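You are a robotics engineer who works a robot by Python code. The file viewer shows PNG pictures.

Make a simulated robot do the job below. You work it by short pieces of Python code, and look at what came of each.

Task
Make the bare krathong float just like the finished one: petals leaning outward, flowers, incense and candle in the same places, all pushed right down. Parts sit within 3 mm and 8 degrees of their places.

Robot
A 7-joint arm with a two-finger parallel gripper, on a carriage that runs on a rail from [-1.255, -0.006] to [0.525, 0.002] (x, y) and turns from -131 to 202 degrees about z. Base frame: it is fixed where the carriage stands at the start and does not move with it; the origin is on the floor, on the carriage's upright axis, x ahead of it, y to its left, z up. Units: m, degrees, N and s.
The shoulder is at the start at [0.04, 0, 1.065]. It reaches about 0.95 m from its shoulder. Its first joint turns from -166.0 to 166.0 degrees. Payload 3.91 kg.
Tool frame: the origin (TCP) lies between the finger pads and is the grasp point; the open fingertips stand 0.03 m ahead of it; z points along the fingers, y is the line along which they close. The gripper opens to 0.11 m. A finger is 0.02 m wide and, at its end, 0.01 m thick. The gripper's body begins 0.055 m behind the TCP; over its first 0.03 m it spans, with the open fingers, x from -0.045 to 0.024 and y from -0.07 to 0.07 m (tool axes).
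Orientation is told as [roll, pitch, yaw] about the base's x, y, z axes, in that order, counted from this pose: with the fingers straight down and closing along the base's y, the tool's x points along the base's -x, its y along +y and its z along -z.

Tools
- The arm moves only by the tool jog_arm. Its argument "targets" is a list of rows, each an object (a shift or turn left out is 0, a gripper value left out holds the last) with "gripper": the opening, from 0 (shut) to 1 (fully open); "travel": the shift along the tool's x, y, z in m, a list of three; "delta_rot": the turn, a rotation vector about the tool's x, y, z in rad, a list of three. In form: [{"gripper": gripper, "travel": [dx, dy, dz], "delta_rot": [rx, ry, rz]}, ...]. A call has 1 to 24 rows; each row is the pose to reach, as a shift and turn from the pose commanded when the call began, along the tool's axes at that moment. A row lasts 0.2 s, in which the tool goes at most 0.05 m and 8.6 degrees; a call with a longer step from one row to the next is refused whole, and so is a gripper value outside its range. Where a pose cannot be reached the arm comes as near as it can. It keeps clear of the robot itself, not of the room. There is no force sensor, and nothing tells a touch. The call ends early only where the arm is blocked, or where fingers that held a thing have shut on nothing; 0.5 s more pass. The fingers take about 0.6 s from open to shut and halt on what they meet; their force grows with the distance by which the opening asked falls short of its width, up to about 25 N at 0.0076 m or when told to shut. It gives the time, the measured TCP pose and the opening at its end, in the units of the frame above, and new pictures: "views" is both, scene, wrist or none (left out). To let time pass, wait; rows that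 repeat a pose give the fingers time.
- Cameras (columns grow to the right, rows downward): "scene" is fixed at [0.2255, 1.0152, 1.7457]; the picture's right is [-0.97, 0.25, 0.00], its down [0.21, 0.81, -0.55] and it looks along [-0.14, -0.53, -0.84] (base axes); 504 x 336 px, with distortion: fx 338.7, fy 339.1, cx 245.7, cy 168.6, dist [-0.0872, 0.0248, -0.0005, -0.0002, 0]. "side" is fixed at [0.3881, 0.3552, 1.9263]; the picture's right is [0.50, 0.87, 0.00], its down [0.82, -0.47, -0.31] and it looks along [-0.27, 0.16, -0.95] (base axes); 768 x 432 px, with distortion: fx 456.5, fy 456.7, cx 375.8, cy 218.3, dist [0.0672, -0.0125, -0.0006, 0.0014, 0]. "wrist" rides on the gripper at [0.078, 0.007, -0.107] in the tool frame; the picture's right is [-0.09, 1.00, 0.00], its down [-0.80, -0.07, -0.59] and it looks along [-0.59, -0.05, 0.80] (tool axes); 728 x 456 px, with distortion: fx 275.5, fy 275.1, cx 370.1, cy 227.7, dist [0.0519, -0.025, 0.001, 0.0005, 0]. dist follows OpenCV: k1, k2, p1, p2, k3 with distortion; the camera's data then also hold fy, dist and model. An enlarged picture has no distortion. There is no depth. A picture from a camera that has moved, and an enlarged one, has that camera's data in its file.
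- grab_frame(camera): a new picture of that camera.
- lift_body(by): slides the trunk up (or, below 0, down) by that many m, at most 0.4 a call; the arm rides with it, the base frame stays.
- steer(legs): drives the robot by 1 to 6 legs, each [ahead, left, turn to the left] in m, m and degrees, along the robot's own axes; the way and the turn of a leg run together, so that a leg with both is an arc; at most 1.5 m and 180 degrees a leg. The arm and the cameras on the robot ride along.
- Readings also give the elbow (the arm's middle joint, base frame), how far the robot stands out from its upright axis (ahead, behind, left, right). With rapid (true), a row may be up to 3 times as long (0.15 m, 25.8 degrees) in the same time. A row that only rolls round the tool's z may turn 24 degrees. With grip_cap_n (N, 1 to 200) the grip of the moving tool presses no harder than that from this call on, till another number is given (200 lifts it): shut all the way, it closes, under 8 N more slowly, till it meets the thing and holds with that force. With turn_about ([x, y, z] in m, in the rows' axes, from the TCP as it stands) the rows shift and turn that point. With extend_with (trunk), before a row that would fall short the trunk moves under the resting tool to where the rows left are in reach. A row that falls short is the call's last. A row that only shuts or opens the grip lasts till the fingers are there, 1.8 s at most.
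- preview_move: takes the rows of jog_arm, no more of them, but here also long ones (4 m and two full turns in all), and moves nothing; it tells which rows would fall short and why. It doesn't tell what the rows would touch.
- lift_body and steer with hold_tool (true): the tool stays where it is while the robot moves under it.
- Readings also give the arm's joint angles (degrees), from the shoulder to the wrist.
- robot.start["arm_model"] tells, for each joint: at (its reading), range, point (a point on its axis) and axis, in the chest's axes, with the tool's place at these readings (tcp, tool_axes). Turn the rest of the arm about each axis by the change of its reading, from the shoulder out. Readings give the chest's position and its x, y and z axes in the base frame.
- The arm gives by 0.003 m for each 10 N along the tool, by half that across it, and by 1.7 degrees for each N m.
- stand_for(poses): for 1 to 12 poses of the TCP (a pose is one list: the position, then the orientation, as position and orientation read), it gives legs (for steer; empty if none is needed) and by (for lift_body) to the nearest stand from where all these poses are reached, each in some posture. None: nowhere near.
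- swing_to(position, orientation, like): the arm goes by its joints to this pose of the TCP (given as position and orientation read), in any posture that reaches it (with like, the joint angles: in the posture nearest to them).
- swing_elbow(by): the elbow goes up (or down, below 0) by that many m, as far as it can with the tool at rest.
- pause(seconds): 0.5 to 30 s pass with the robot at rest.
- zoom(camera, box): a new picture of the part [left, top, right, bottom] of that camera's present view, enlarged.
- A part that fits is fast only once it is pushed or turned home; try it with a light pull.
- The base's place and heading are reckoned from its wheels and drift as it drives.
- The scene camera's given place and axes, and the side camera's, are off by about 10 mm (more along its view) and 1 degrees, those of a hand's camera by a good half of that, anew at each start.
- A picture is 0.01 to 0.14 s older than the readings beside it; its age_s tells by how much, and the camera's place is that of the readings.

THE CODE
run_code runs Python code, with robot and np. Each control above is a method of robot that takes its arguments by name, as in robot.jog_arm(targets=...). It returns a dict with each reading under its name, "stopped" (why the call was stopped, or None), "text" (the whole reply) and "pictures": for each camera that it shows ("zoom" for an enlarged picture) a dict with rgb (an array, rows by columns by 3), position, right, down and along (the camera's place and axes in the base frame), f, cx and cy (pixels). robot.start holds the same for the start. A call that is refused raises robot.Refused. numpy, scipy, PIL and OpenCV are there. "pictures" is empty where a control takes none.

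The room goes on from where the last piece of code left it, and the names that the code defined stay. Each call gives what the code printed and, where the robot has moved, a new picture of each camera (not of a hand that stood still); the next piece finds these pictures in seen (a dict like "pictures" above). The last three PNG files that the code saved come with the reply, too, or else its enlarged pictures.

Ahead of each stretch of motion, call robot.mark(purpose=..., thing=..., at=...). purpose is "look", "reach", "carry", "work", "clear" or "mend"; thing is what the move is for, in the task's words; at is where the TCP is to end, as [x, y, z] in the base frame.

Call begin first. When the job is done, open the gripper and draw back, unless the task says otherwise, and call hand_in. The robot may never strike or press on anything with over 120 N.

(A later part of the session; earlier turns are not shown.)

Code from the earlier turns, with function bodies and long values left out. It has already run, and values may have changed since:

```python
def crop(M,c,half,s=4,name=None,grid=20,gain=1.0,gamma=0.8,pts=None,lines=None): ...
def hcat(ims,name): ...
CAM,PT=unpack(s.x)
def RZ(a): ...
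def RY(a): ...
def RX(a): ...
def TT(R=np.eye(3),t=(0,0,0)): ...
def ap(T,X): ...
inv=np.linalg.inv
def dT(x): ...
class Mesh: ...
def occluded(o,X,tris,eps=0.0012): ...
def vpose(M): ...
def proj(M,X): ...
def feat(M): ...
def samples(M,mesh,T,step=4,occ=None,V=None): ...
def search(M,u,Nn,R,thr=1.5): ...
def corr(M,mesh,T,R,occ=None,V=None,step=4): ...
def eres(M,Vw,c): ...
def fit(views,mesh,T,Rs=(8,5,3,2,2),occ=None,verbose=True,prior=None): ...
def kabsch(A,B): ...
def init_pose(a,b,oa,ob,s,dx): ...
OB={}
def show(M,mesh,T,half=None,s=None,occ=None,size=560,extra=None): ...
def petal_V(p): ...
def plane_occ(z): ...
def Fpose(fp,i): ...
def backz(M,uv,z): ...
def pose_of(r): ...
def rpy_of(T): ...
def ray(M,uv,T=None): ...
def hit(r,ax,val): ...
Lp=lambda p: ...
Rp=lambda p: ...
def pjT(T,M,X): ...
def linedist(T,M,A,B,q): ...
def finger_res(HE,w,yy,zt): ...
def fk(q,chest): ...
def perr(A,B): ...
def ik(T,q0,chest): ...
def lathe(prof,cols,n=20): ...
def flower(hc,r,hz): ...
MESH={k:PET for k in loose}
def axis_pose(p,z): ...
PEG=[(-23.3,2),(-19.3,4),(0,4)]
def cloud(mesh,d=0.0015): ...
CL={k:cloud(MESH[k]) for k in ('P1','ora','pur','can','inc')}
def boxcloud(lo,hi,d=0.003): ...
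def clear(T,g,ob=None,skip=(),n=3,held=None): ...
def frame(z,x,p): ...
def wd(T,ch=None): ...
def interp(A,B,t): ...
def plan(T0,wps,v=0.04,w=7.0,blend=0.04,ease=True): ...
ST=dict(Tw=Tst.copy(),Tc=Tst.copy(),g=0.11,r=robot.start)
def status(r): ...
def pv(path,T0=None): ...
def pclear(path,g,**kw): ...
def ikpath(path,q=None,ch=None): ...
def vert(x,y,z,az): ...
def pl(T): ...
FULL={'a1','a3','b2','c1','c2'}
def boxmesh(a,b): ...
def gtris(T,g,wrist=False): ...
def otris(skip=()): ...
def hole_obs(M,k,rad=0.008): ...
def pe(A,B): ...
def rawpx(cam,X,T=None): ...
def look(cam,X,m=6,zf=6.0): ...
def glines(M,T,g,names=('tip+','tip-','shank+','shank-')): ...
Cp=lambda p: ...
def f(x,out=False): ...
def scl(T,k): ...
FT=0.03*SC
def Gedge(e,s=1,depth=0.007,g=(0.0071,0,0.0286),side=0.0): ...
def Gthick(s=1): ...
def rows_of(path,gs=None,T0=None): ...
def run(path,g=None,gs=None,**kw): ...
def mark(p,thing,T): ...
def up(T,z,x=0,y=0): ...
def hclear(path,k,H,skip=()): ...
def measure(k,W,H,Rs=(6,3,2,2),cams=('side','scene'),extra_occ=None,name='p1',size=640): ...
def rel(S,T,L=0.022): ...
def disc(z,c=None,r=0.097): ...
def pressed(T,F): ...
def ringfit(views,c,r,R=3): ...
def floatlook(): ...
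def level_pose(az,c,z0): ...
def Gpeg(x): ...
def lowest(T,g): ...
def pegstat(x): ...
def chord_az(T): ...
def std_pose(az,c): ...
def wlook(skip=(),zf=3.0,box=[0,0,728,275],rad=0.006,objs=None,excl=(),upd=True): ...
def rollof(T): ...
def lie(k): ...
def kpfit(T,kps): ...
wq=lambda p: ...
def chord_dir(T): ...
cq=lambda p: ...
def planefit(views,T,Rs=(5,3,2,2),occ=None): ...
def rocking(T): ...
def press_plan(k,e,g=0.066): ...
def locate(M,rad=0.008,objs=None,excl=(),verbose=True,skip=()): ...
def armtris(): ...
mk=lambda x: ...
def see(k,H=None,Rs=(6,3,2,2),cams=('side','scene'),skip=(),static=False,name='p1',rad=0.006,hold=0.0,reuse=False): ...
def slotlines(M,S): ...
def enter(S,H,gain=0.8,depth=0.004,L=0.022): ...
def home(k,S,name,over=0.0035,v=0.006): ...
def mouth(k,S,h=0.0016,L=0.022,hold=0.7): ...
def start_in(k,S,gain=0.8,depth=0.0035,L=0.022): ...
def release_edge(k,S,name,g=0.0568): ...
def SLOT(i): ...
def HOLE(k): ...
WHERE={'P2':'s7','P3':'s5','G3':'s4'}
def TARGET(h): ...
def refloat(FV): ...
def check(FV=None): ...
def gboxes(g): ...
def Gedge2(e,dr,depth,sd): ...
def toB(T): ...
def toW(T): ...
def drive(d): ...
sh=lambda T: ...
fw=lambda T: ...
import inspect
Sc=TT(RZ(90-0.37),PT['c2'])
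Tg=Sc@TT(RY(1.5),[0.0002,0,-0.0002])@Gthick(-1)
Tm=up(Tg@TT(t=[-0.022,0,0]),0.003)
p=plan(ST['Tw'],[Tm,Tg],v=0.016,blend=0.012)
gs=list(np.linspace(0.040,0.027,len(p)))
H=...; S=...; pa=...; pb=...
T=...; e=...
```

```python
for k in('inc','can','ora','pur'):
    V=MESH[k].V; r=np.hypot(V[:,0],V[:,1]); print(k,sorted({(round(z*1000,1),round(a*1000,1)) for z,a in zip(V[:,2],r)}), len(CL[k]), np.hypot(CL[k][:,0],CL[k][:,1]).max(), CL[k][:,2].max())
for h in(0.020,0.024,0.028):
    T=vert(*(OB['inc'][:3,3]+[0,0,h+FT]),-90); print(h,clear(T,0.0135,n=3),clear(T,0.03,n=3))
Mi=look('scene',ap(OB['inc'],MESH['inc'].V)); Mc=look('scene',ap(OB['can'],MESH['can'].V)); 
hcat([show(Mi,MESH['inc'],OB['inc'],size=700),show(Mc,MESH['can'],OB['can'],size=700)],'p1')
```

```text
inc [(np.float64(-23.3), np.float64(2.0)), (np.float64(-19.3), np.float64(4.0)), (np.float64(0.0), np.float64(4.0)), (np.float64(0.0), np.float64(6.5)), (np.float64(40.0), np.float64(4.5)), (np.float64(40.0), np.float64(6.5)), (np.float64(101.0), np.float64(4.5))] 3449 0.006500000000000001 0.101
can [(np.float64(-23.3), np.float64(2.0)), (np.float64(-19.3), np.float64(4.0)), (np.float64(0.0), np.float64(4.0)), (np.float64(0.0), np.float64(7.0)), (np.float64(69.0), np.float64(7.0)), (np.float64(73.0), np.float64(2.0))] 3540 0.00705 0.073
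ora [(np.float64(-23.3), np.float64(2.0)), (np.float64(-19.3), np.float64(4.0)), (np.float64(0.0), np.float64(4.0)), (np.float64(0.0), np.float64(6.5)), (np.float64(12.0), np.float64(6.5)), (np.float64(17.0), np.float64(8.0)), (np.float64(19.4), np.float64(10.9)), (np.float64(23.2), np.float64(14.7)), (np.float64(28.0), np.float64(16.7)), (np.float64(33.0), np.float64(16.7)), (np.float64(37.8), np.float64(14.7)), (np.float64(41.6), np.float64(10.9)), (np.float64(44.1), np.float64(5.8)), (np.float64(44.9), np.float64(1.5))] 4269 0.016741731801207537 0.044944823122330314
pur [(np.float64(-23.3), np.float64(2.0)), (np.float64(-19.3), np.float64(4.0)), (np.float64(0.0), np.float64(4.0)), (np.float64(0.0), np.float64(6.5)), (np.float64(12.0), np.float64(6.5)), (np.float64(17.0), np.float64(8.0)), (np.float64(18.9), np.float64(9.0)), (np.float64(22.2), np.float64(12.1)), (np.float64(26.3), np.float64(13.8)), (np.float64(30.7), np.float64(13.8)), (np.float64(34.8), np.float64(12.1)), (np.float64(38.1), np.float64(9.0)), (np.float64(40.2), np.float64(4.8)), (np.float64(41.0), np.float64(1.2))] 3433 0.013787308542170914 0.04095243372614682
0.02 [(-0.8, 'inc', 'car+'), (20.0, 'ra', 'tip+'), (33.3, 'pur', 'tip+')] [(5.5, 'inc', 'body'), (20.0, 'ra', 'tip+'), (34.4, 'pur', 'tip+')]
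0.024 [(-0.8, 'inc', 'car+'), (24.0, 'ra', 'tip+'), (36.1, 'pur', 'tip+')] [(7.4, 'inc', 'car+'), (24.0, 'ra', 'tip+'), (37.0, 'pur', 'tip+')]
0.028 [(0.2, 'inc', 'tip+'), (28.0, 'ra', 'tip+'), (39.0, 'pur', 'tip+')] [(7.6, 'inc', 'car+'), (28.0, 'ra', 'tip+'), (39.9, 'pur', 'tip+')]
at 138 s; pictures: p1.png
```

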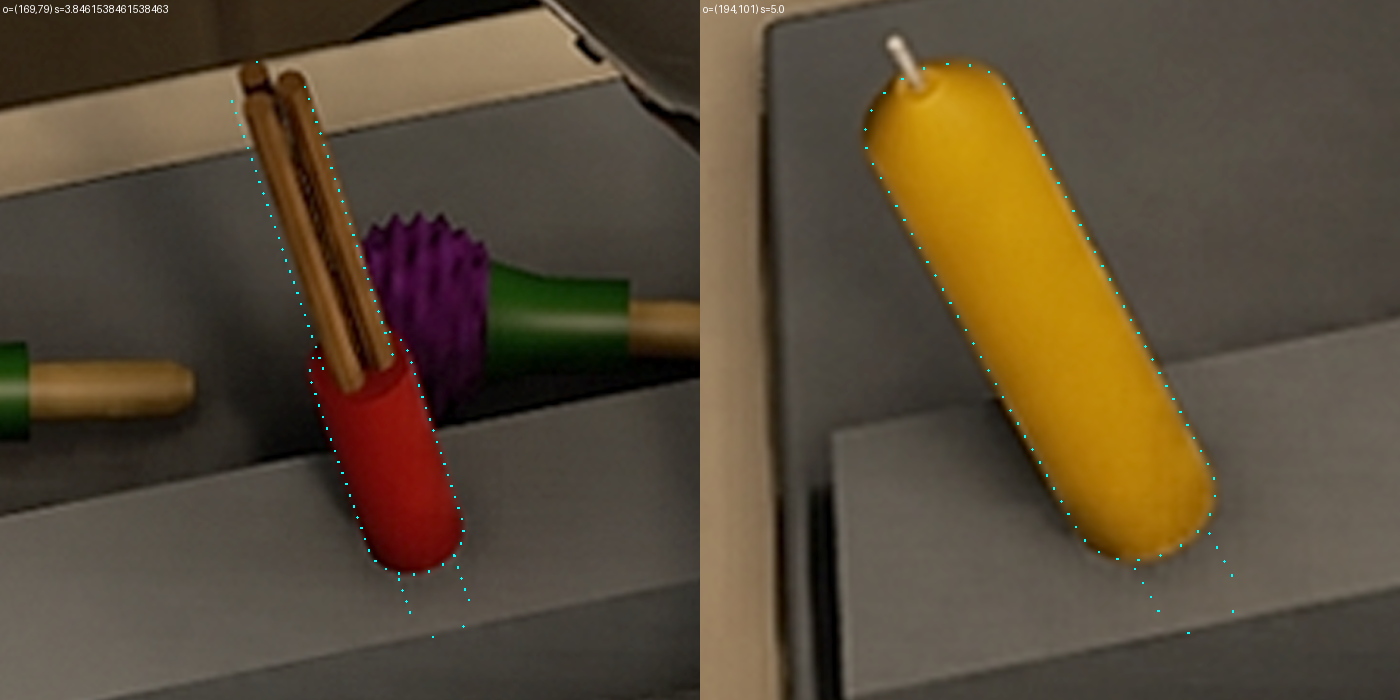

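```python
OB['G2']=S@TT(RY(2),[0.0003,0,0]); T0=ST['Tw']
Tb=T0@TT(t=[0,0,-0.078])
p1=[T0]+plan(T0,[Tb],v=0.022); g1=[0.025]+list(np.linspace(0.031,0.040,len(p1)-1))
c1=[clear(T,g,n=1)[0] for T,g in zip(p1,g1)]; print(c1)
Tg=vert(*(OB['inc'][:3,3]+[0,0,0.025+FT]),-90); Ta=up(Tg,0.022,y=0.028)
p2=plan(Tb,[up(Tb,0.012,x=0.02),up(Ta,0.02,y=0.03,x=-0.005),Ta],blend=0.03,v=0.036)
c2=[clear(T,0.04,n=1)[0] for T in p2]; print(c2); pv(p1+p2)
if min(c[0] for c in c1)>2 and min(c[0] for c in c2)>12:
    mark('clear','green petal',Tb); run(p1,gs=g1); WHERE['G2']='s0'
    mark('reach','incense',Tg); run(p2,g=0.040)
    T=see('inc',static=True)
    FV=check()
```

```text
[(2.7, 'G2', 'shank-'), (5.7, 'G2', 'shank-'), (6.8, 'G2', 'shank-'), (8.0, 'G2', 'tip-'), (9.3, 'G2', 'tip-'), (14.3, 'G2', 'tip-')]
[(29.4, 'G2', 'tip-'), (27.7, 'G2', 'tip+'), (39.1, 'G2', 'tip+'), (50.9, 'inc', 'shank-'), (42.8, 'inc', 'tip-'), (28.8, 'inc', 'shank-'), (21.5, 'inc', 'tip+')]
every row is in reach
t 140.0 pos [0.1737, 0.4766, 0.982] [24.6, -0.2, 90.6] gap 0.04 q [-47.6, 41.2, 62.9, 109.8, -17.0, 44.0, 23.0] chest [0.2574, 0.0024, 1.0645]  
   read-cmd deg [ 0.05 -0.02 -0.24] mm [-2.15  0.44  0.5 ]
t 141.9 pos [0.2999, 0.4244, 0.9336] [0.1, -0.3, 90.5] gap 0.04 q [-48.4, 30.1, 49.2, 121.5, -33.9, 42.7, 29.3] chest [0.2574, 0.0026, 1.0643]  
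   read-cmd deg [-0.18 -0.24 -0.13] mm [-1.22  0.47  0.25]
  holes {'hi': 0.4, 'hp': 0.2, 'a0': 0.5, 'a2': 0.4, 'b1': 0.2, 'b3': 0.9} {'P2': (44, 0.15), 'G2': (30, 1.08), 'ra': (89, 0.2), 'rb': (40, 0.27), 'fl': (39, 0.46)}
  fit [('side', 0, None), ('scene', 29, 0.17), ('wrist', 81, 0.48)]
  hand seen-vs-expected rot(world) [ 0.16  0.04 -0.09] mm [-1.58 -0.25 -0.13]
  part moved rot(world) [-1.12 -0.26  6.38] mm [ 0.01 -0.42  0.08]
  float turn, shift [ 0.27  0.01 -0.17] n 8 res 0.06
P2 s7 [110, 151]  in slot frame: base [0.17 0.21 0.08] peg tip [ -0.54   0.24 -21.91] rot [0.13 1.84 2.56]
P3 s5 [168, 163]  in slot frame: base [ 0.4  -0.29  0.02] peg tip [ -0.62  -0.18 -21.96] rot [ 0.26  2.66 -0.86]
G3 s4 [161, 130]  in slot frame: base [-0.21  0.08 -0.68] peg tip [ -0.51   0.07 -22.67] rot [-0.05  0.8   0.17]
P0 s3 [183, 94]  in slot frame: base [ 0.25  0.3  -0.34] peg tip [ -0.59   0.28 -22.33] rot [-0.04  2.19  0.07]
G4 s6 [135, 160]  in slot frame: base [-0.17  0.12 -0.15] peg tip [ -0.56   0.21 -22.15] rot [0.24 1.01 0.07]
P1 s1 [135, 80]  in slot frame: base [ 0.25  0.24 -0.27] peg tip [ -0.6    0.25 -22.25] rot [0.02 2.22 0.14]
G1 s2 [150, 63]  in slot frame: base [ 0.66  0.52 -0.81] peg tip [ -0.29   0.52 -22.79] rot [-0.01  2.48 -0.03]
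G2 s0 [104, 121]  in slot frame: base [ 0.63 -0.05  0.  ] peg tip [ -0.45   0.04 -21.97] rot [0.26 2.8  0.34]
at 142 s; pictures: scene, wrist, side, p1.png
```

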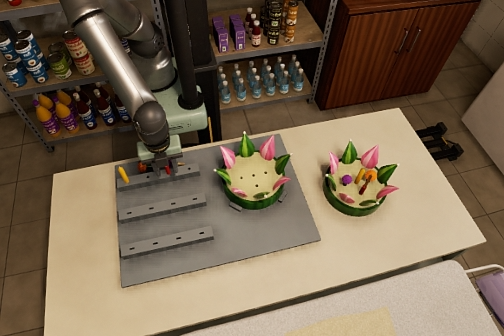

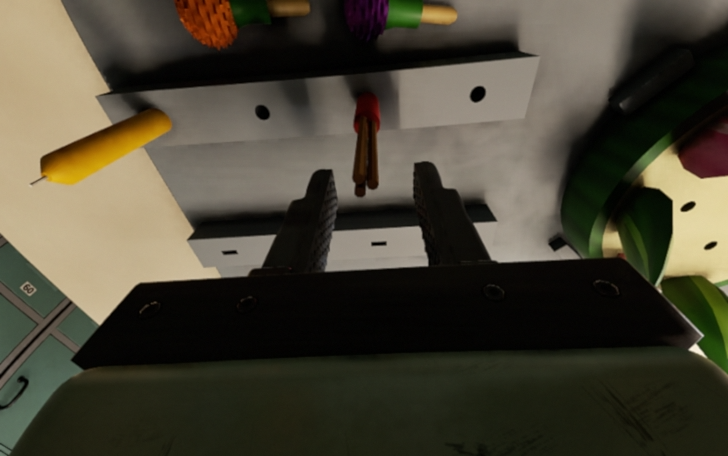

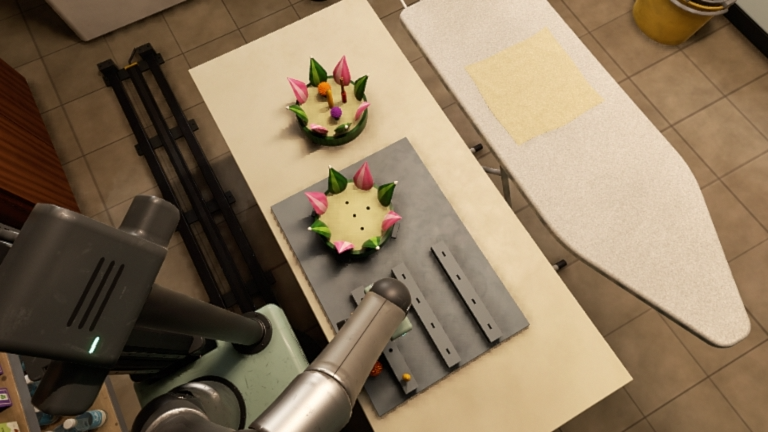

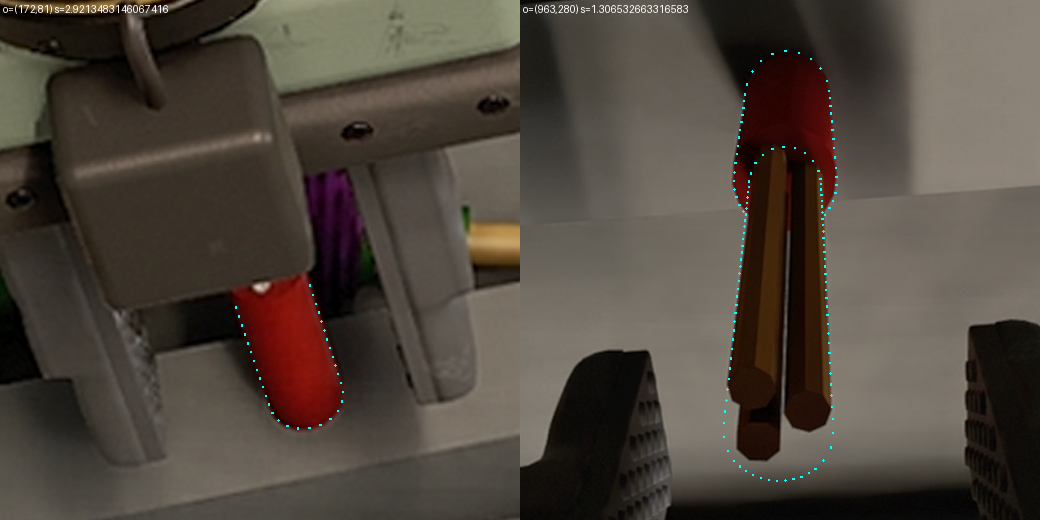

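```python
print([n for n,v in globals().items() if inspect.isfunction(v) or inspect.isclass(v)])
cF=np.mean([OB['F%d'%i][:3,3] for i in range(8)],0); Ti=TT(RZ(-4.65),cF)@TT(t=[0,0.0384,0]); print(cF,Ti[:3,3])
ims=[]
for c in('side','scene'):
    M=look(c,ap(Ti,MESH['inc'].V)); uv=proj(M,ap(Ti,[0,0,0.085])); ims.append(crop(M,uv,50,6))
W=ST['vs'][-1]; ims.append(crop(W,proj(W,ap(OB['inc'],[0,0,0.085])),150,2))
hcat(ims,'p1')
hcat([show(W,MESH[k],OB[k],size=600) for k in('ora','pur','can')],'p2')
```

```text
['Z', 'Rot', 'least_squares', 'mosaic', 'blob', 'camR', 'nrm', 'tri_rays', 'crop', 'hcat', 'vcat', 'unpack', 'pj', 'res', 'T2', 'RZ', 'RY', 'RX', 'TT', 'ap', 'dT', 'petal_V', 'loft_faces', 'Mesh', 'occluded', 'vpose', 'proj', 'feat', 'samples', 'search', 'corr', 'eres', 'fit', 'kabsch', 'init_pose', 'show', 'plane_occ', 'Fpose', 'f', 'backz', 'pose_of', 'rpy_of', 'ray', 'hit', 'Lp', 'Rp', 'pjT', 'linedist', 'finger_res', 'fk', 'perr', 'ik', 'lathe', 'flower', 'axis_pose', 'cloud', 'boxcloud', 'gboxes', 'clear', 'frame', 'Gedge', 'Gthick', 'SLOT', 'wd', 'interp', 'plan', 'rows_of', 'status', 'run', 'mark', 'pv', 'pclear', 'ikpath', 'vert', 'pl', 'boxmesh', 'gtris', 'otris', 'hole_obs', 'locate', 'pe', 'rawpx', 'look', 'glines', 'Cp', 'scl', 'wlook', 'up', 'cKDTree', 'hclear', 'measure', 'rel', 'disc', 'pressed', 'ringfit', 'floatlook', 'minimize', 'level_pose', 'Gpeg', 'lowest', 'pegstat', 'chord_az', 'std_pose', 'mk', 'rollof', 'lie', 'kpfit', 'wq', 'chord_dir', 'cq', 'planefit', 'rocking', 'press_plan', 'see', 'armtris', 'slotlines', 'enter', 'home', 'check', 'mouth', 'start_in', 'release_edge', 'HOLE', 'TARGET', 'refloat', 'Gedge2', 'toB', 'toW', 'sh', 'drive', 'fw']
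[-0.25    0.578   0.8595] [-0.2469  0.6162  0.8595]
at 142 s; pictures: p1.png, p2.png
```

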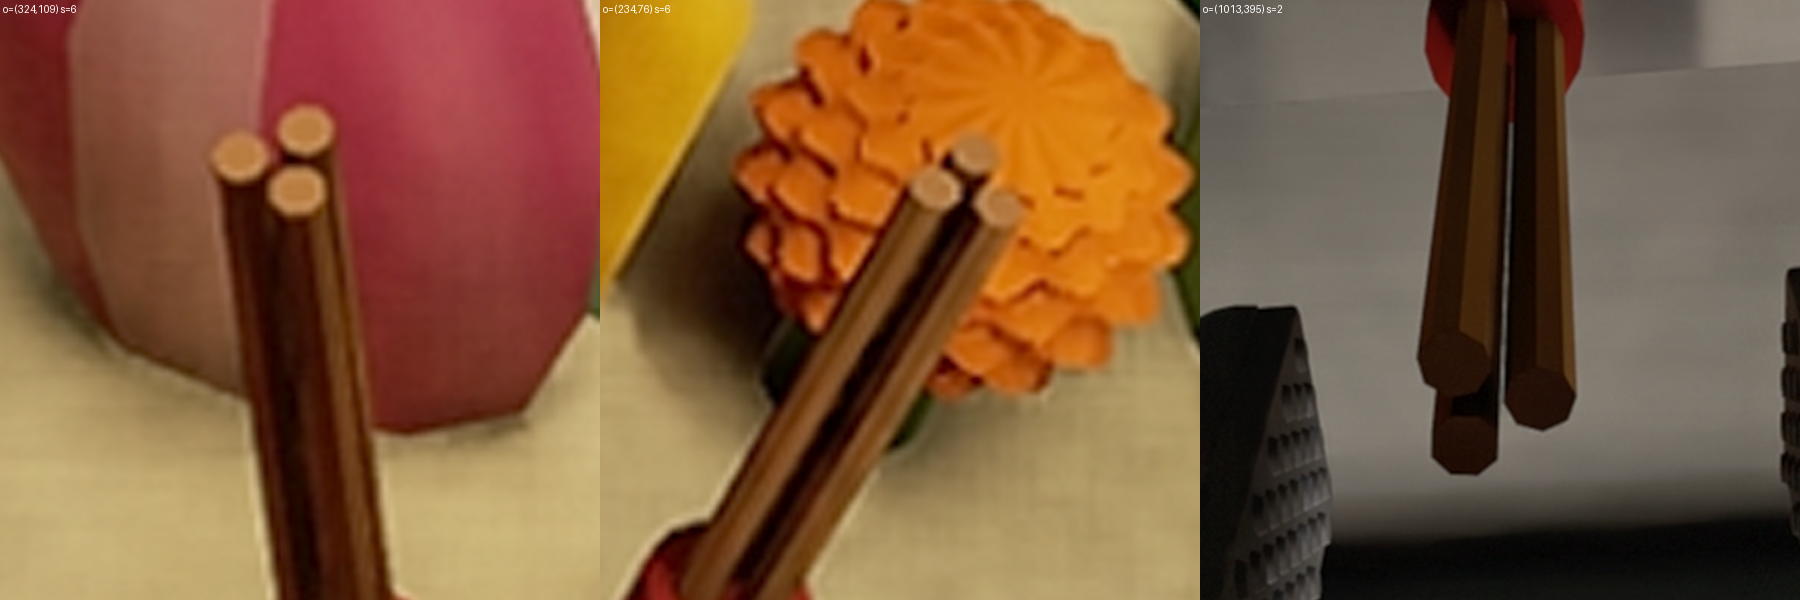

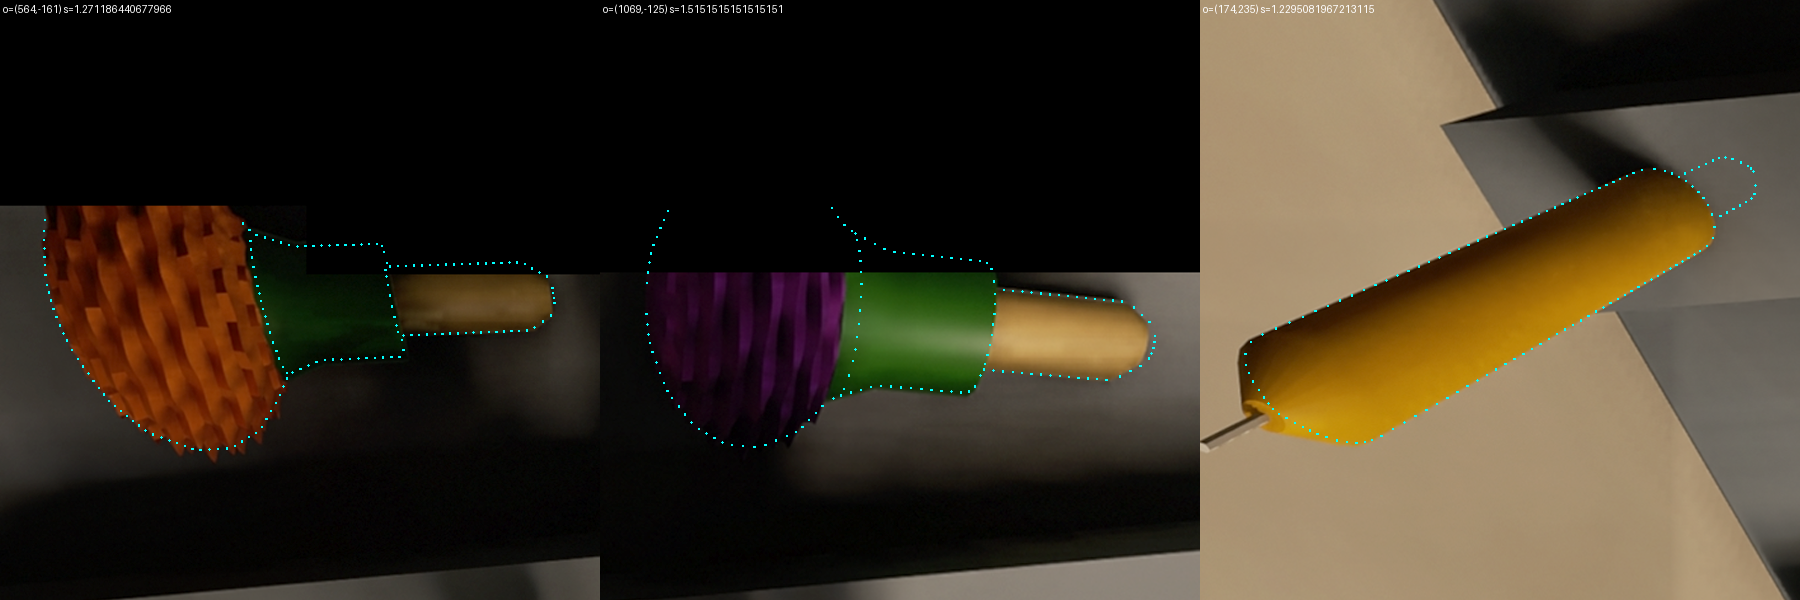

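```python
M=look('side',ap(Ti,MESH['inc'].V)); uv=proj(M,ap(Ti,[0,0,0.085])); print(np.round(uv-50))
def azs(M,o,s,pts,z):
    P=np.array([backz(M,np.array(o)+np.array(p)/s,z) for p in pts]); c=P.mean(0); d=P-c; a=np.degrees(np.arctan2(d[:,1],d[:,0])); print(c.round(4),(np.hypot(d[:,0],d[:,1])*1000).round(2),a.round(1),(a%120).round(1))
azs(M,(324,109),6,[(240,156),(305,130),(296,189)],0.8595+0.101)
M=look('scene',ap(Ti,MESH['inc'].V)); azs(M,(234,76),6,[(934-600,188),(973-600,154),(997-600,206)],0.8595+0.101)
azs(W,(1013,395),2,[(255,363),(341,399),(265,445)],0.8584+0.101)
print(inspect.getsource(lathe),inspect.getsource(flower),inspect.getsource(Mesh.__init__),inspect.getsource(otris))
```

```text
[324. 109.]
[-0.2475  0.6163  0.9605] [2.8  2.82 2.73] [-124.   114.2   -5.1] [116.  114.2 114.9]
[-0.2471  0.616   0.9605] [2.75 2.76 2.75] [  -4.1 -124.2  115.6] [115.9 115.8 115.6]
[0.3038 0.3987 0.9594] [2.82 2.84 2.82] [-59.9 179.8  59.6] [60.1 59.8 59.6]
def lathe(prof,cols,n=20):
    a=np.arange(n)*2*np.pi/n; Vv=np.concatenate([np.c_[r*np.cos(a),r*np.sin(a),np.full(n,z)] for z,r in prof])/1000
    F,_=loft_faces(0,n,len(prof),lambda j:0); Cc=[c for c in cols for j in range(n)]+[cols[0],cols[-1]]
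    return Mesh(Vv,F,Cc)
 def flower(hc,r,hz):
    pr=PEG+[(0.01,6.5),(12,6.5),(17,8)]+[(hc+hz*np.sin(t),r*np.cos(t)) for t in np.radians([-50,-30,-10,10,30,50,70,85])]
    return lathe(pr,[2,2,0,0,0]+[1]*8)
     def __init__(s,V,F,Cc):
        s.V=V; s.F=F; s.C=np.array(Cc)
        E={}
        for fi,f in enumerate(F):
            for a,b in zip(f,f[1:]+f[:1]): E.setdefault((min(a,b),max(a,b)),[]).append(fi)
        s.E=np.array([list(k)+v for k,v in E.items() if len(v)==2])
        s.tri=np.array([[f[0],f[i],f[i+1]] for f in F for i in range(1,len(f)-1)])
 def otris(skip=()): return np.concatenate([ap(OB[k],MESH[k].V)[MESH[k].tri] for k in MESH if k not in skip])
at 142 s; pictures: 1022_zoom.png, 1023_zoom.png
```

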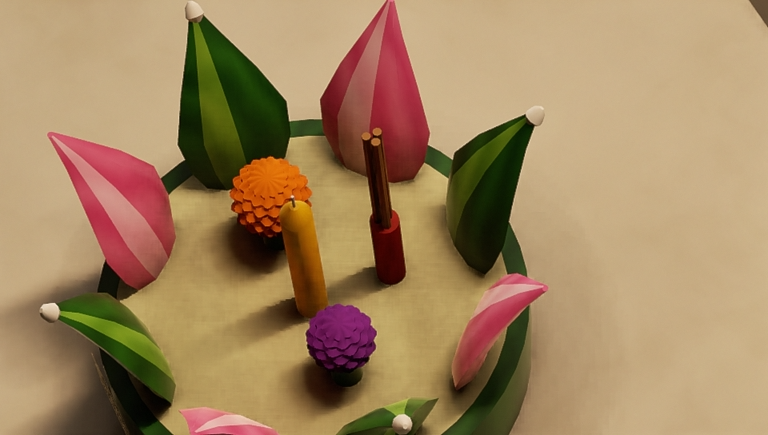

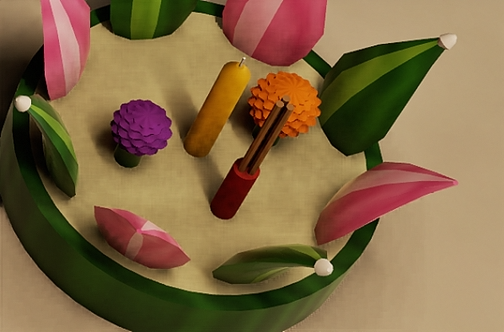

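```python
def merge(ms):
    V=[];F=[];C=[];o=0
    for m,T in ms: V.append(ap(T,m.V)); F+=[[i+o for i in f] for f in m.F]; C+=list(m.C); o+=len(m.V)
    return Mesh(np.concatenate(V),F,C)
stick=lathe([(40.05,1.8),(101,1.8)],[1],n=8)
MESH['inc']=merge([(lathe(PEG+[(0.01,6.4),(39.5,6.4)],[2,2,0,0]),TT())]+[(stick,TT(t=[0.0028*np.cos(a),0.0028*np.sin(a),0])) for a in np.radians([0,120,240])])
OB['inc']=TT(RZ(179.7),PT['a1']); MESH['can']=lathe(PEG+[(0.01,7.0),(69.3,7.0),(74.5,2.0)],[2,2,0,0,0])
T=see('inc',static=True,reuse=True); Sa=TT(RZ(179.7),PT['a1']); rel(Sa,T,0.0233)
Tg=vert(*(PT['a1']+[0,0,0.025+FT]),-90)
p=plan(ST['Tw'],[up(Tg,0.008,y=0.003),Tg],v=0.014,blend=0.008); gs=list(np.linspace(0.038,0.023,len(p)))
c=[clear(T,g,n=1)[0] for T,g in zip(p,gs)]; print(c)
if min(x[0] for x in c)>3:
    mark('reach','incense',Tg); run(p+[Tg],gs=gs+[0.0],grip_cap_n=18); T=see('inc',static=True,name='p2'); rel(Sa,T,0.0233); print(np.round(inv(ST['Tw'])@T,4))
```

```text
holes {'hi': 1.3, 'hp': 0.9, 'a0': 0.3, 'a2': 0.3, 'b1': 0.5, 'b3': 0.9} {'P2': (44, 0.35), 'G2': (69, 0.51), 'ra': (88, 0.32), 'rb': (39, 0.22), 'fl': (37, 0.17)}
  fit [('side', 0, None), ('scene', 29, 0.49), ('wrist', 161, 0.6)]
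  hand seen-vs-expected rot(world) [ 0.15  0.06 -0.09] mm [-1.52 -0.21 -0.19]
  part moved rot(world) [-0.09 -0.09 -1.67] mm [-0.04 -0.47  0.07]
  in slot frame: base [0.03 0.47 0.07] peg tip [ -0.     0.51 -23.23] rot [ 0.09  0.09 -1.67]
[(15.6, 'inc', 'tip-'), (9.7, 'inc', 'tip-'), (7.0, 'inc', 'car+'), (3.8, 'inc', 'car+')]
t 143.7 pos [0.3022, 0.3963, 0.9118] [-0.3, 0.0, 90.7] gap 0.0117 q [-49.1, 29.4, 47.1, 126.7, -36.2, 38.2, 31.7] chest [0.2574, 0.0025, 1.0643]  
   read-cmd deg [ 0.16 -0.09 -0.25] mm [-0.69 -0.31 -0.17]
  holes {'hp': 1.2, 'a0': 0.5, 'a2': 0.4} {'P2': (29, 0.23), 'G2': (15, 0.61), 'ra': (87, 0.16), 'fl': (33, 0.18)}
  fit [('side', 0, None), ('scene', 31, 0.22), ('wrist', 140, 0.4)]
  hand seen-vs-expected rot(world) [-0.26 -0.36  0.05] mm [-0.85  0.65  0.27]
  part moved rot(world) [ 2.01 -0.84  0.29] mm [-0.05  0.51 -0.07]
  in slot frame: base [ 0.09 -0.04  0.  ] peg tip [ -0.28  -0.82 -23.28] rot [-1.93  0.89 -1.38]
[[-0.0305  0.9988  0.038   0.0004]
 [ 0.9995  0.0301  0.0099 -0.0004]
 [ 0.0087  0.0383 -0.9992  0.0558]
 [ 0.      0.      0.      1.    ]]
at 144 s; pictures: scene, wrist, side, p1.png, p2.png
```

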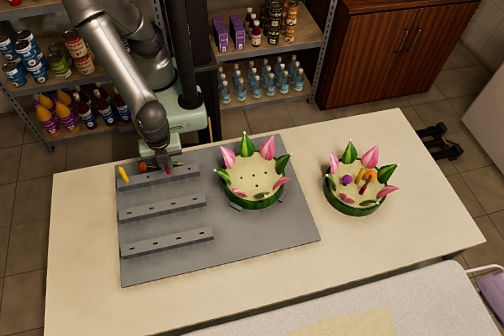

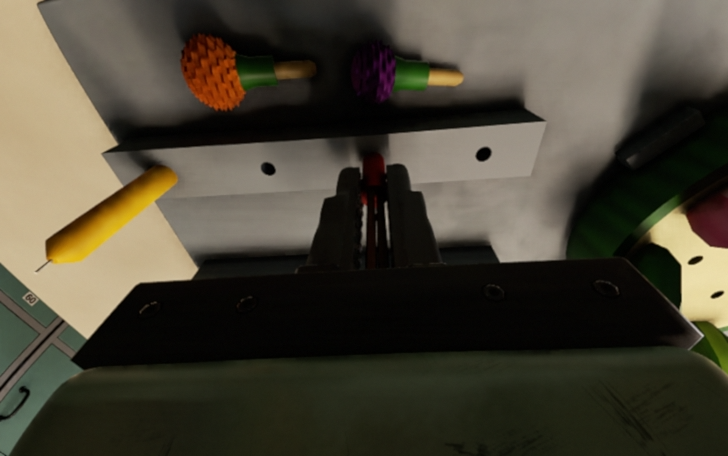

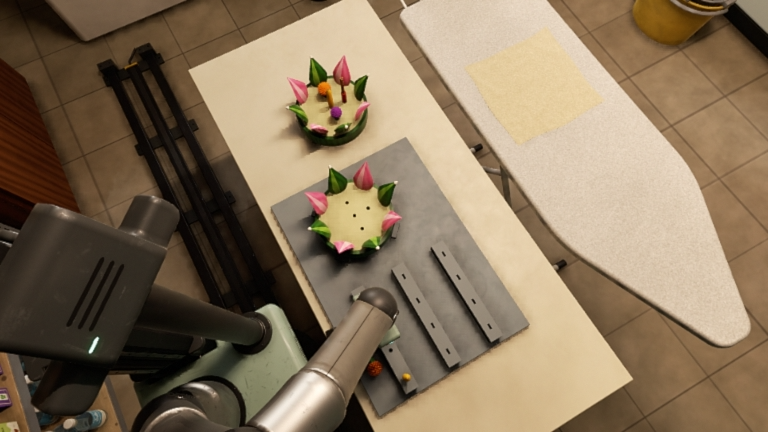

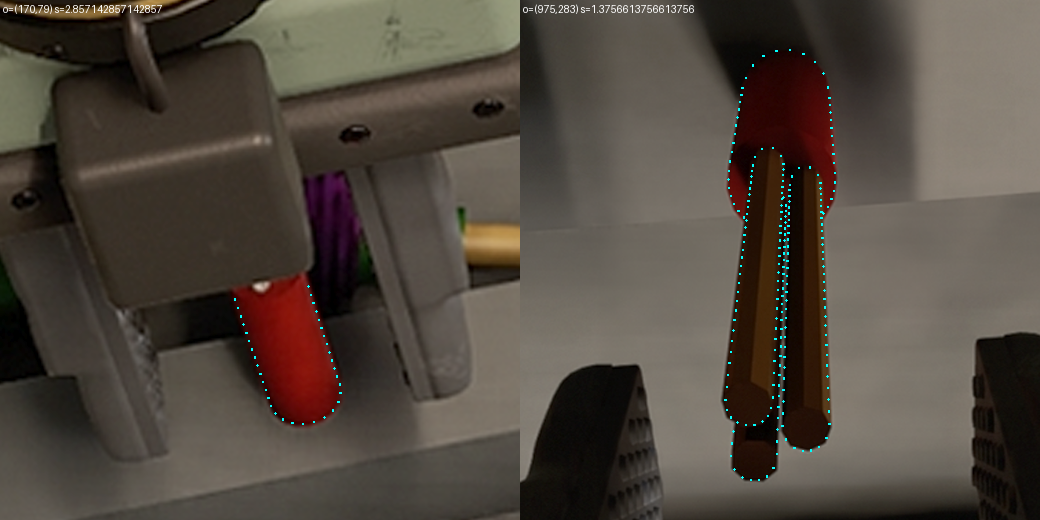

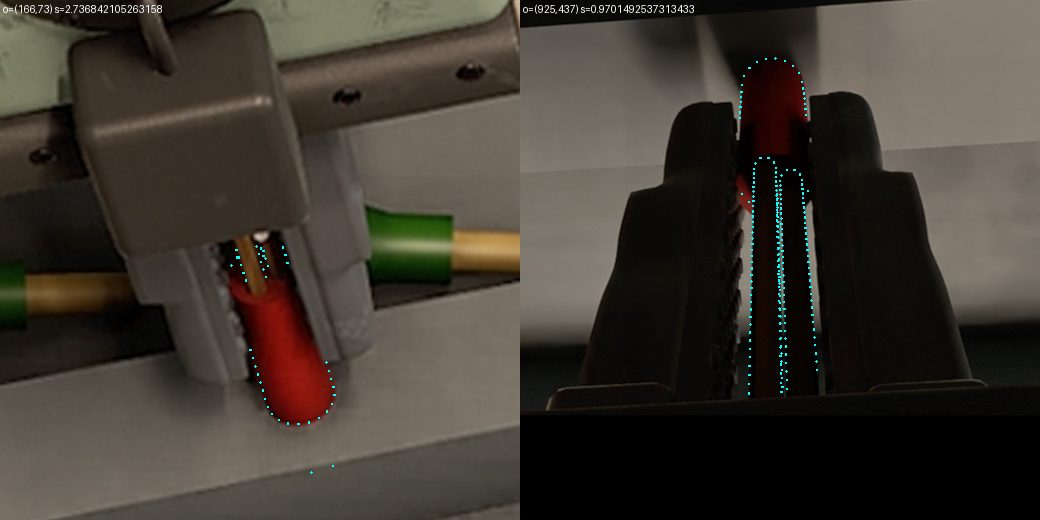

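```python
WV1=ST['vs'][-1]; LR=0.0233
OB['inc']=Sa@TT(RY(0.6)@RX(-0.3)@RZ(-1)); H=inv(ST['Tw'])@OB['inc']
S=HOLE('hi')@TT(RZ(120))
A2=up(ST['Tw'],0.028); pa=plan(ST['Tw'],[A2],v=0.009,blend=0,ease=False)
B3=up(S,0.034)@inv(H); B1=up(ST['Tw'],0.14,x=-0.02); B1[:3,:3]=interp(A2,B3,0.25)[:3,:3]; B2=up(B3,0.092)
pb=plan(A2,[B1,B2,B3],v=0.04,blend=0.05)
hclear(pb,'inc',H); pclear(pb,0.012,skip=['inc']); pv(pa+pb); print(np.degrees(np.arctan2(B3[1,0],B3[0,0])))
mark('carry','incense',S@inv(H)); run(pa+pb); FULL.discard('a1')
T=see('inc',H,hold=0.3); rel(S,T,LR)
```

```text
held 23ra - - - - - 35G2 48G2 - - 49G1 26float 11float
path 13 [((33.5, 'G1', 'tip+'), 12), ((42.1, 'G1', 'tip+'), 11), ((66.1, 'G1', 'tip+'), 10)]
every row is in reach
-148.74830258411387
t 147.6 pos [0.0552, 0.5129, 0.961] [0.8, 0.8, 31.5] gap 0.0117 q [-89.1, 41.4, 37.8, 91.0, -28.0, 56.8, 103.9] chest [0.2575, 0.0024, 1.0642]  
   read-cmd deg [-0.3   0.14  0.16] mm [-1.85 -0.39  0.74]
  holes {'ho': 0.7, 'hp': 0.7, 'a0': 1.0} {'P1': (8, 0.68), 'P2': (238, 0.51), 'G4': (331, 0.36), 'P0': (254, 0.21), 'G1': (147, 0.72), 'G2': (125, 0.28), 'ra': (33, 0.6), 'fl': (38, 1.02)}
  fit [('side', 0, None), ('scene', 36, 0.16), ('wrist', 175, 0.42)]
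  hand seen-vs-expected rot(world) [ 0.19  0.44 -0.31] mm [ 2.39 -0.65  0.26]
  part slip rot(world) [ 0.06 -0.02  0.18] mm [ 0.26  0.44 -0.28]
  in slot frame: base [-1.12 -1.92 33.99] peg tip [-0.95 -1.82 10.69] rot [ 0.23 -0.43 -0.13]
at 148 s; pictures: scene, wrist, side, p1.png
```

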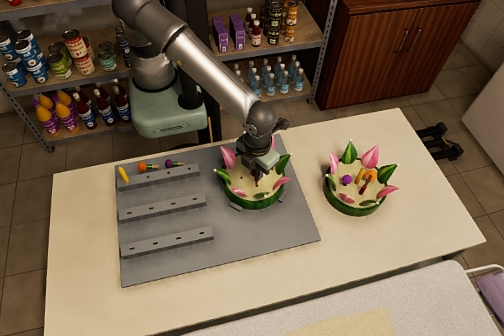

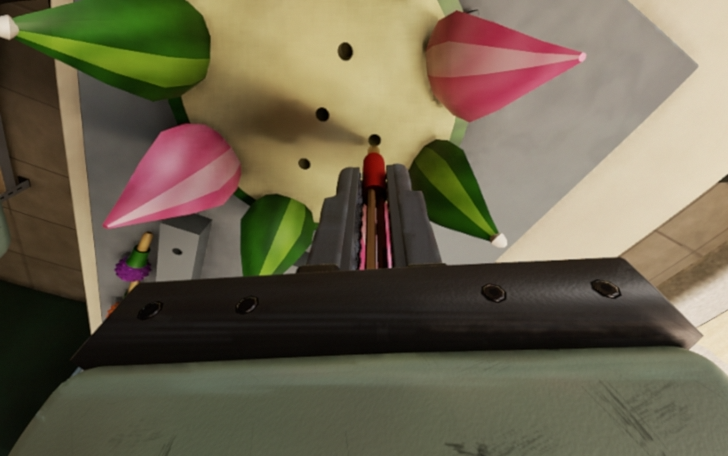

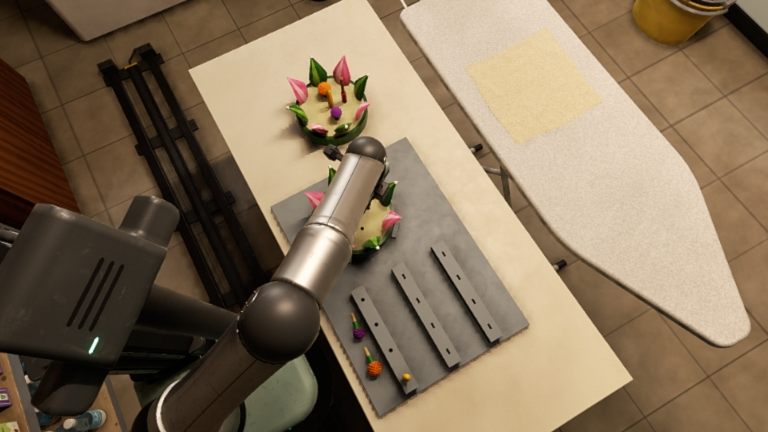

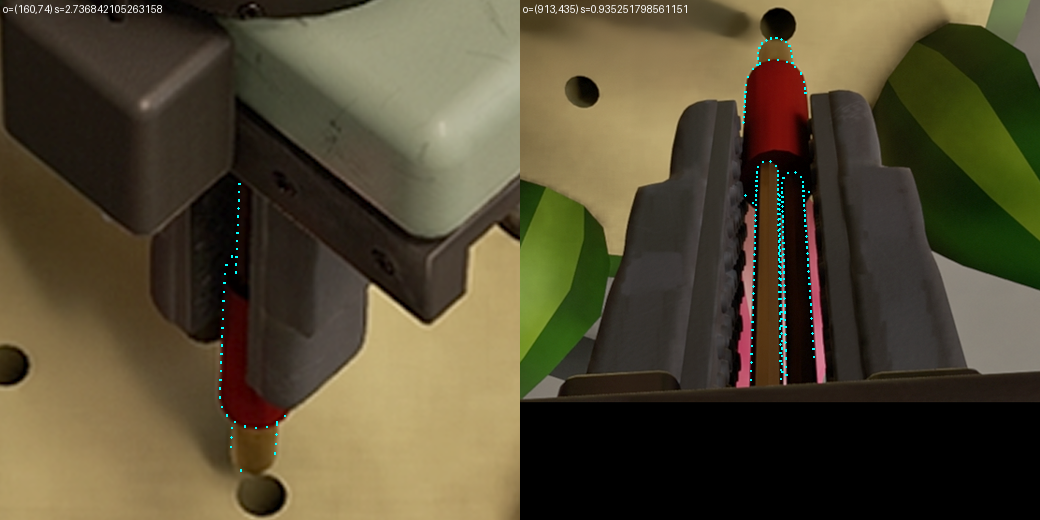

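```python
FULL.add('hi'); e=start_in('inc',S,gain=1.0,depth=0.007,L=LR); print(e)
```

```text
t 149.0 pos [0.0541, 0.5137, 0.9434] [0.7, 0.7, 31.5] gap 0.0117 q [-89.8, 42.7, 36.9, 91.5, -28.8, 55.0, 104.6] chest [0.2574, 0.0026, 1.0642]  
   read-cmd deg [-0.2   0.04  0.16] mm [-1.    0.52  0.53]
  holes {'hc': 0.3, 'ho': 0.7, 'hp': 0.6, 'a0': 1.1} {'P1': (7, 0.79), 'P2': (261, 0.58), 'G4': (349, 0.46), 'P0': (287, 0.19), 'G1': (158, 0.69), 'G2': (99, 0.31), 'ra': (27, 0.53), 'fl': (43, 0.99)}
  fit [('side', 0, None), ('scene', 30, 0.17), ('wrist', 166, 0.5)]
  hand seen-vs-expected rot(world) [-0.02 -0.02 -0.  ] mm [0.5  0.29 0.72]
  part slip rot(world) [ 0.07 -0.    0.39] mm [-0.01  0.02 -0.05]
  in slot frame: base [-0.18 -0.68 16.97] peg tip [ 0.   -0.6  -6.33] rot [ 0.19 -0.45  0.25]
[ 0.     -0.0006 -0.0063]
at 149 s; pictures: scene, wrist, side, p1.png
```

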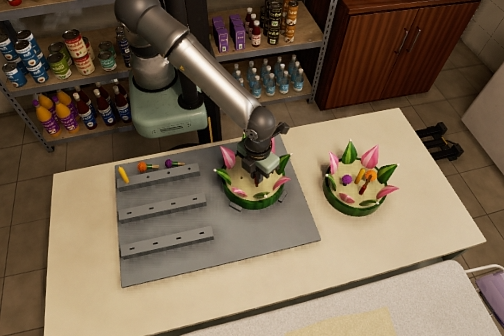

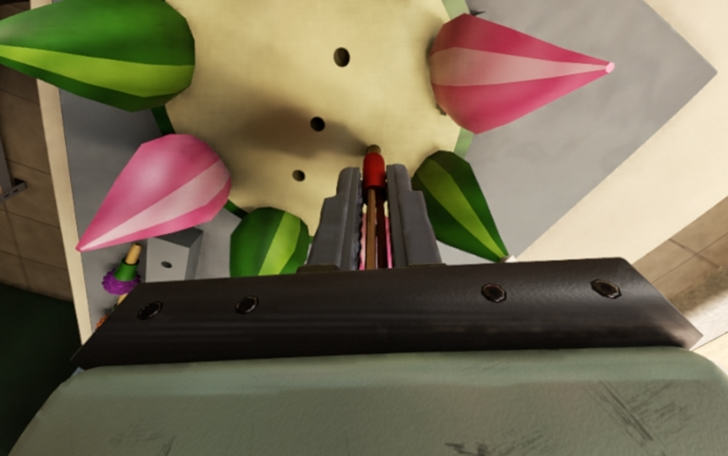

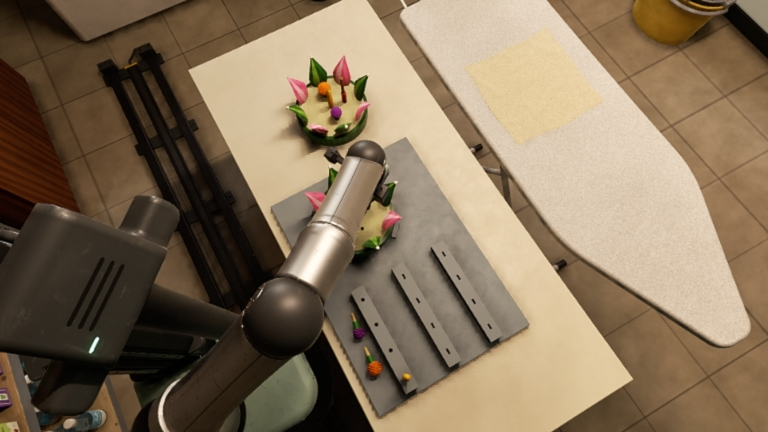

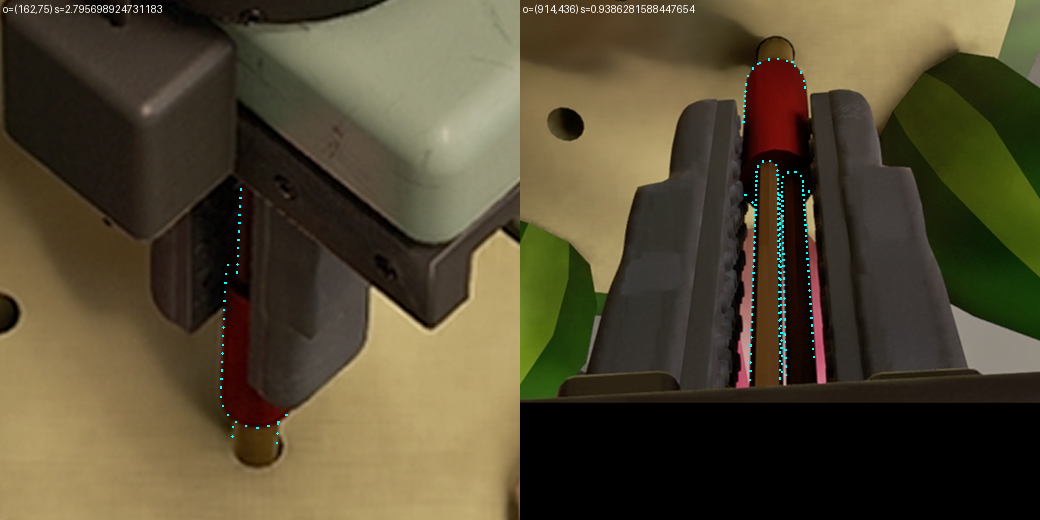

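```python
T=home('inc',S,'incense',over=0.004); print(np.round(inv(ST['Tw'])@T,4))
```

```text
t 150.4 pos [0.0535, 0.5135, 0.9257] [0.2, 0.4, 31.5] gap 0.0117 q [-90.1, 44.6, 36.9, 91.7, -30.8, 54.1, 106.0] chest [0.2574, 0.0025, 1.0646]  
   read-cmd deg [-0.01 -0.13 -0.02] mm [-0.93  0.26  0.08]
  holes {'hc': 0.5, 'ho': 0.4, 'hp': 0.6} {'P2': (271, 0.55), 'G4': (303, 0.35), 'P0': (345, 0.18), 'G1': (111, 0.79), 'G2': (82, 0.33), 'ra': (15, 0.27), 'fl': (49, 0.73)}
  fit [('side', 0, None), ('scene', 15, 0.08), ('wrist', 155, 0.49)]
  hand seen-vs-expected rot(world) [ 0.07 -0.2   0.21] mm [ 0.26  0.12 -0.62]
  part slip rot(world) [ 0.07 -0.18  0.19] mm [0.15 0.1  0.14]
  in slot frame: base [-0.11 -0.87 -0.49] peg tip [ -0.08  -1.   -22.49] rot [-0.34 -0.06  0.48]
[[-0.0103  0.9998  0.0145 -0.0002]
 [ 0.9999  0.0102  0.0031 -0.0002]
 [ 0.0029  0.0146 -0.9999  0.056 ]
 [ 0.      0.      0.      1.    ]]
at 150 s; pictures: scene, wrist, side, p1.png
```

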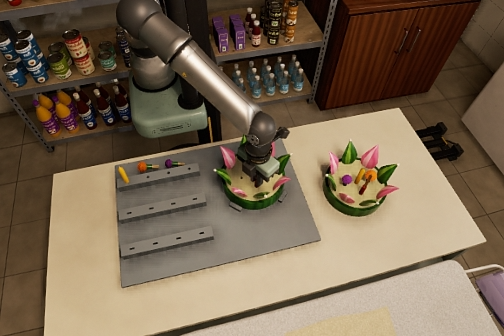

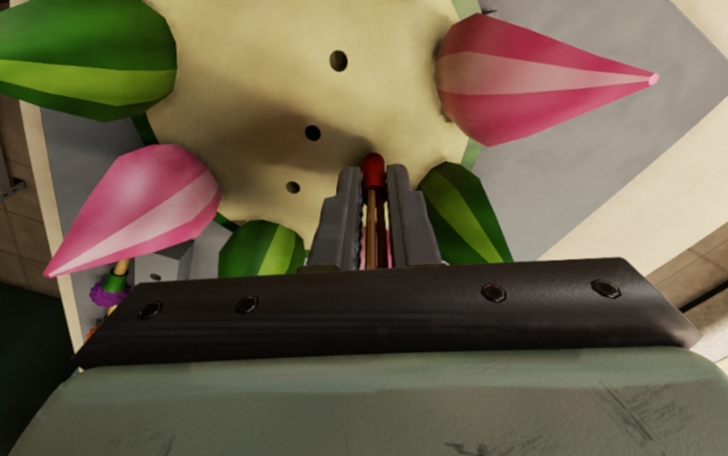

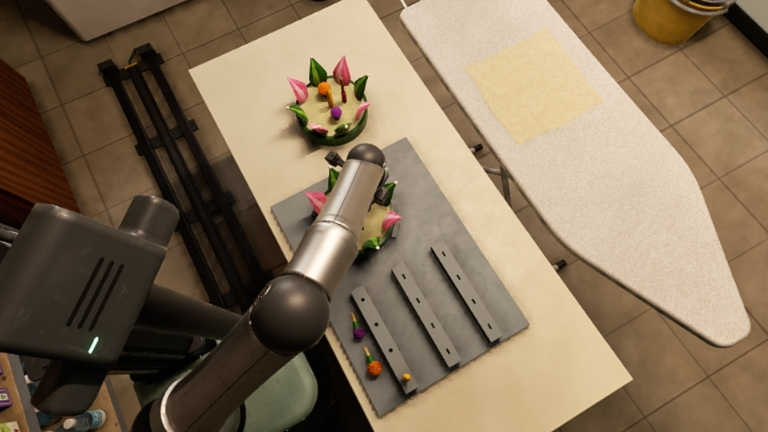

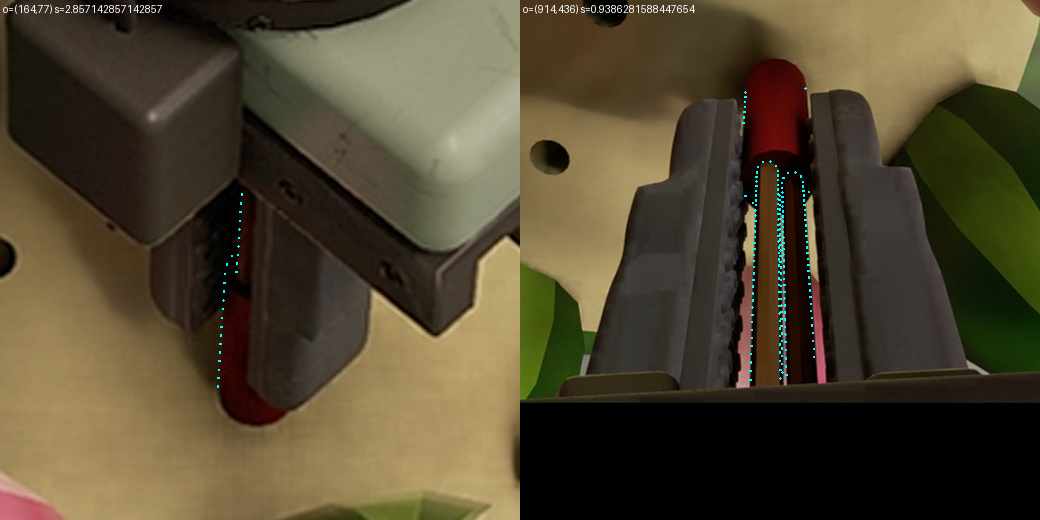

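```python
H=inv(ST['Tw'])@OB['inc']; Tp=up(ST['Tw'],0.003); mark('work','incense',Tp); run([up(ST['Tw'],0.0015),Tp])
T=see('inc',H,hold=0.3); rel(S,T,LR)
```

```text
t 151.1 pos [0.0541, 0.5129, 0.9286] [0.3, 0.4, 31.5] gap 0.0117 q [-90.0, 44.4, 37.0, 91.5, -30.7, 54.3, 105.9] chest [0.2574, 0.0025, 1.0647]  
   read-cmd deg [-0.11 -0.13 -0.02] mm [-0.33 -0.34  0.03]
  holes {'hc': 0.5, 'ho': 0.4, 'hp': 0.7} {'P2': (285, 0.6), 'G4': (320, 0.37), 'P0': (335, 0.19), 'G1': (120, 0.83), 'G2': (84, 0.37), 'ra': (17, 0.19), 'fl': (48, 0.91)}
  fit [('side', 0, None), ('scene', 26, 0.23), ('wrist', 167, 0.52)]
  hand seen-vs-expected rot(world) [0.02 0.02 0.02] mm [-0.32  0.08 -0.3 ]
  part slip rot(world) [-0.15  0.23  0.2 ] mm [-0.23 -0.17  0.07]
  in slot frame: base [ 0.12 -0.34  2.27] peg tip [  0.16  -0.37 -21.03] rot [-0.06 -0.08  0.7 ]
at 151 s; pictures: scene, wrist, side, p1.png
```

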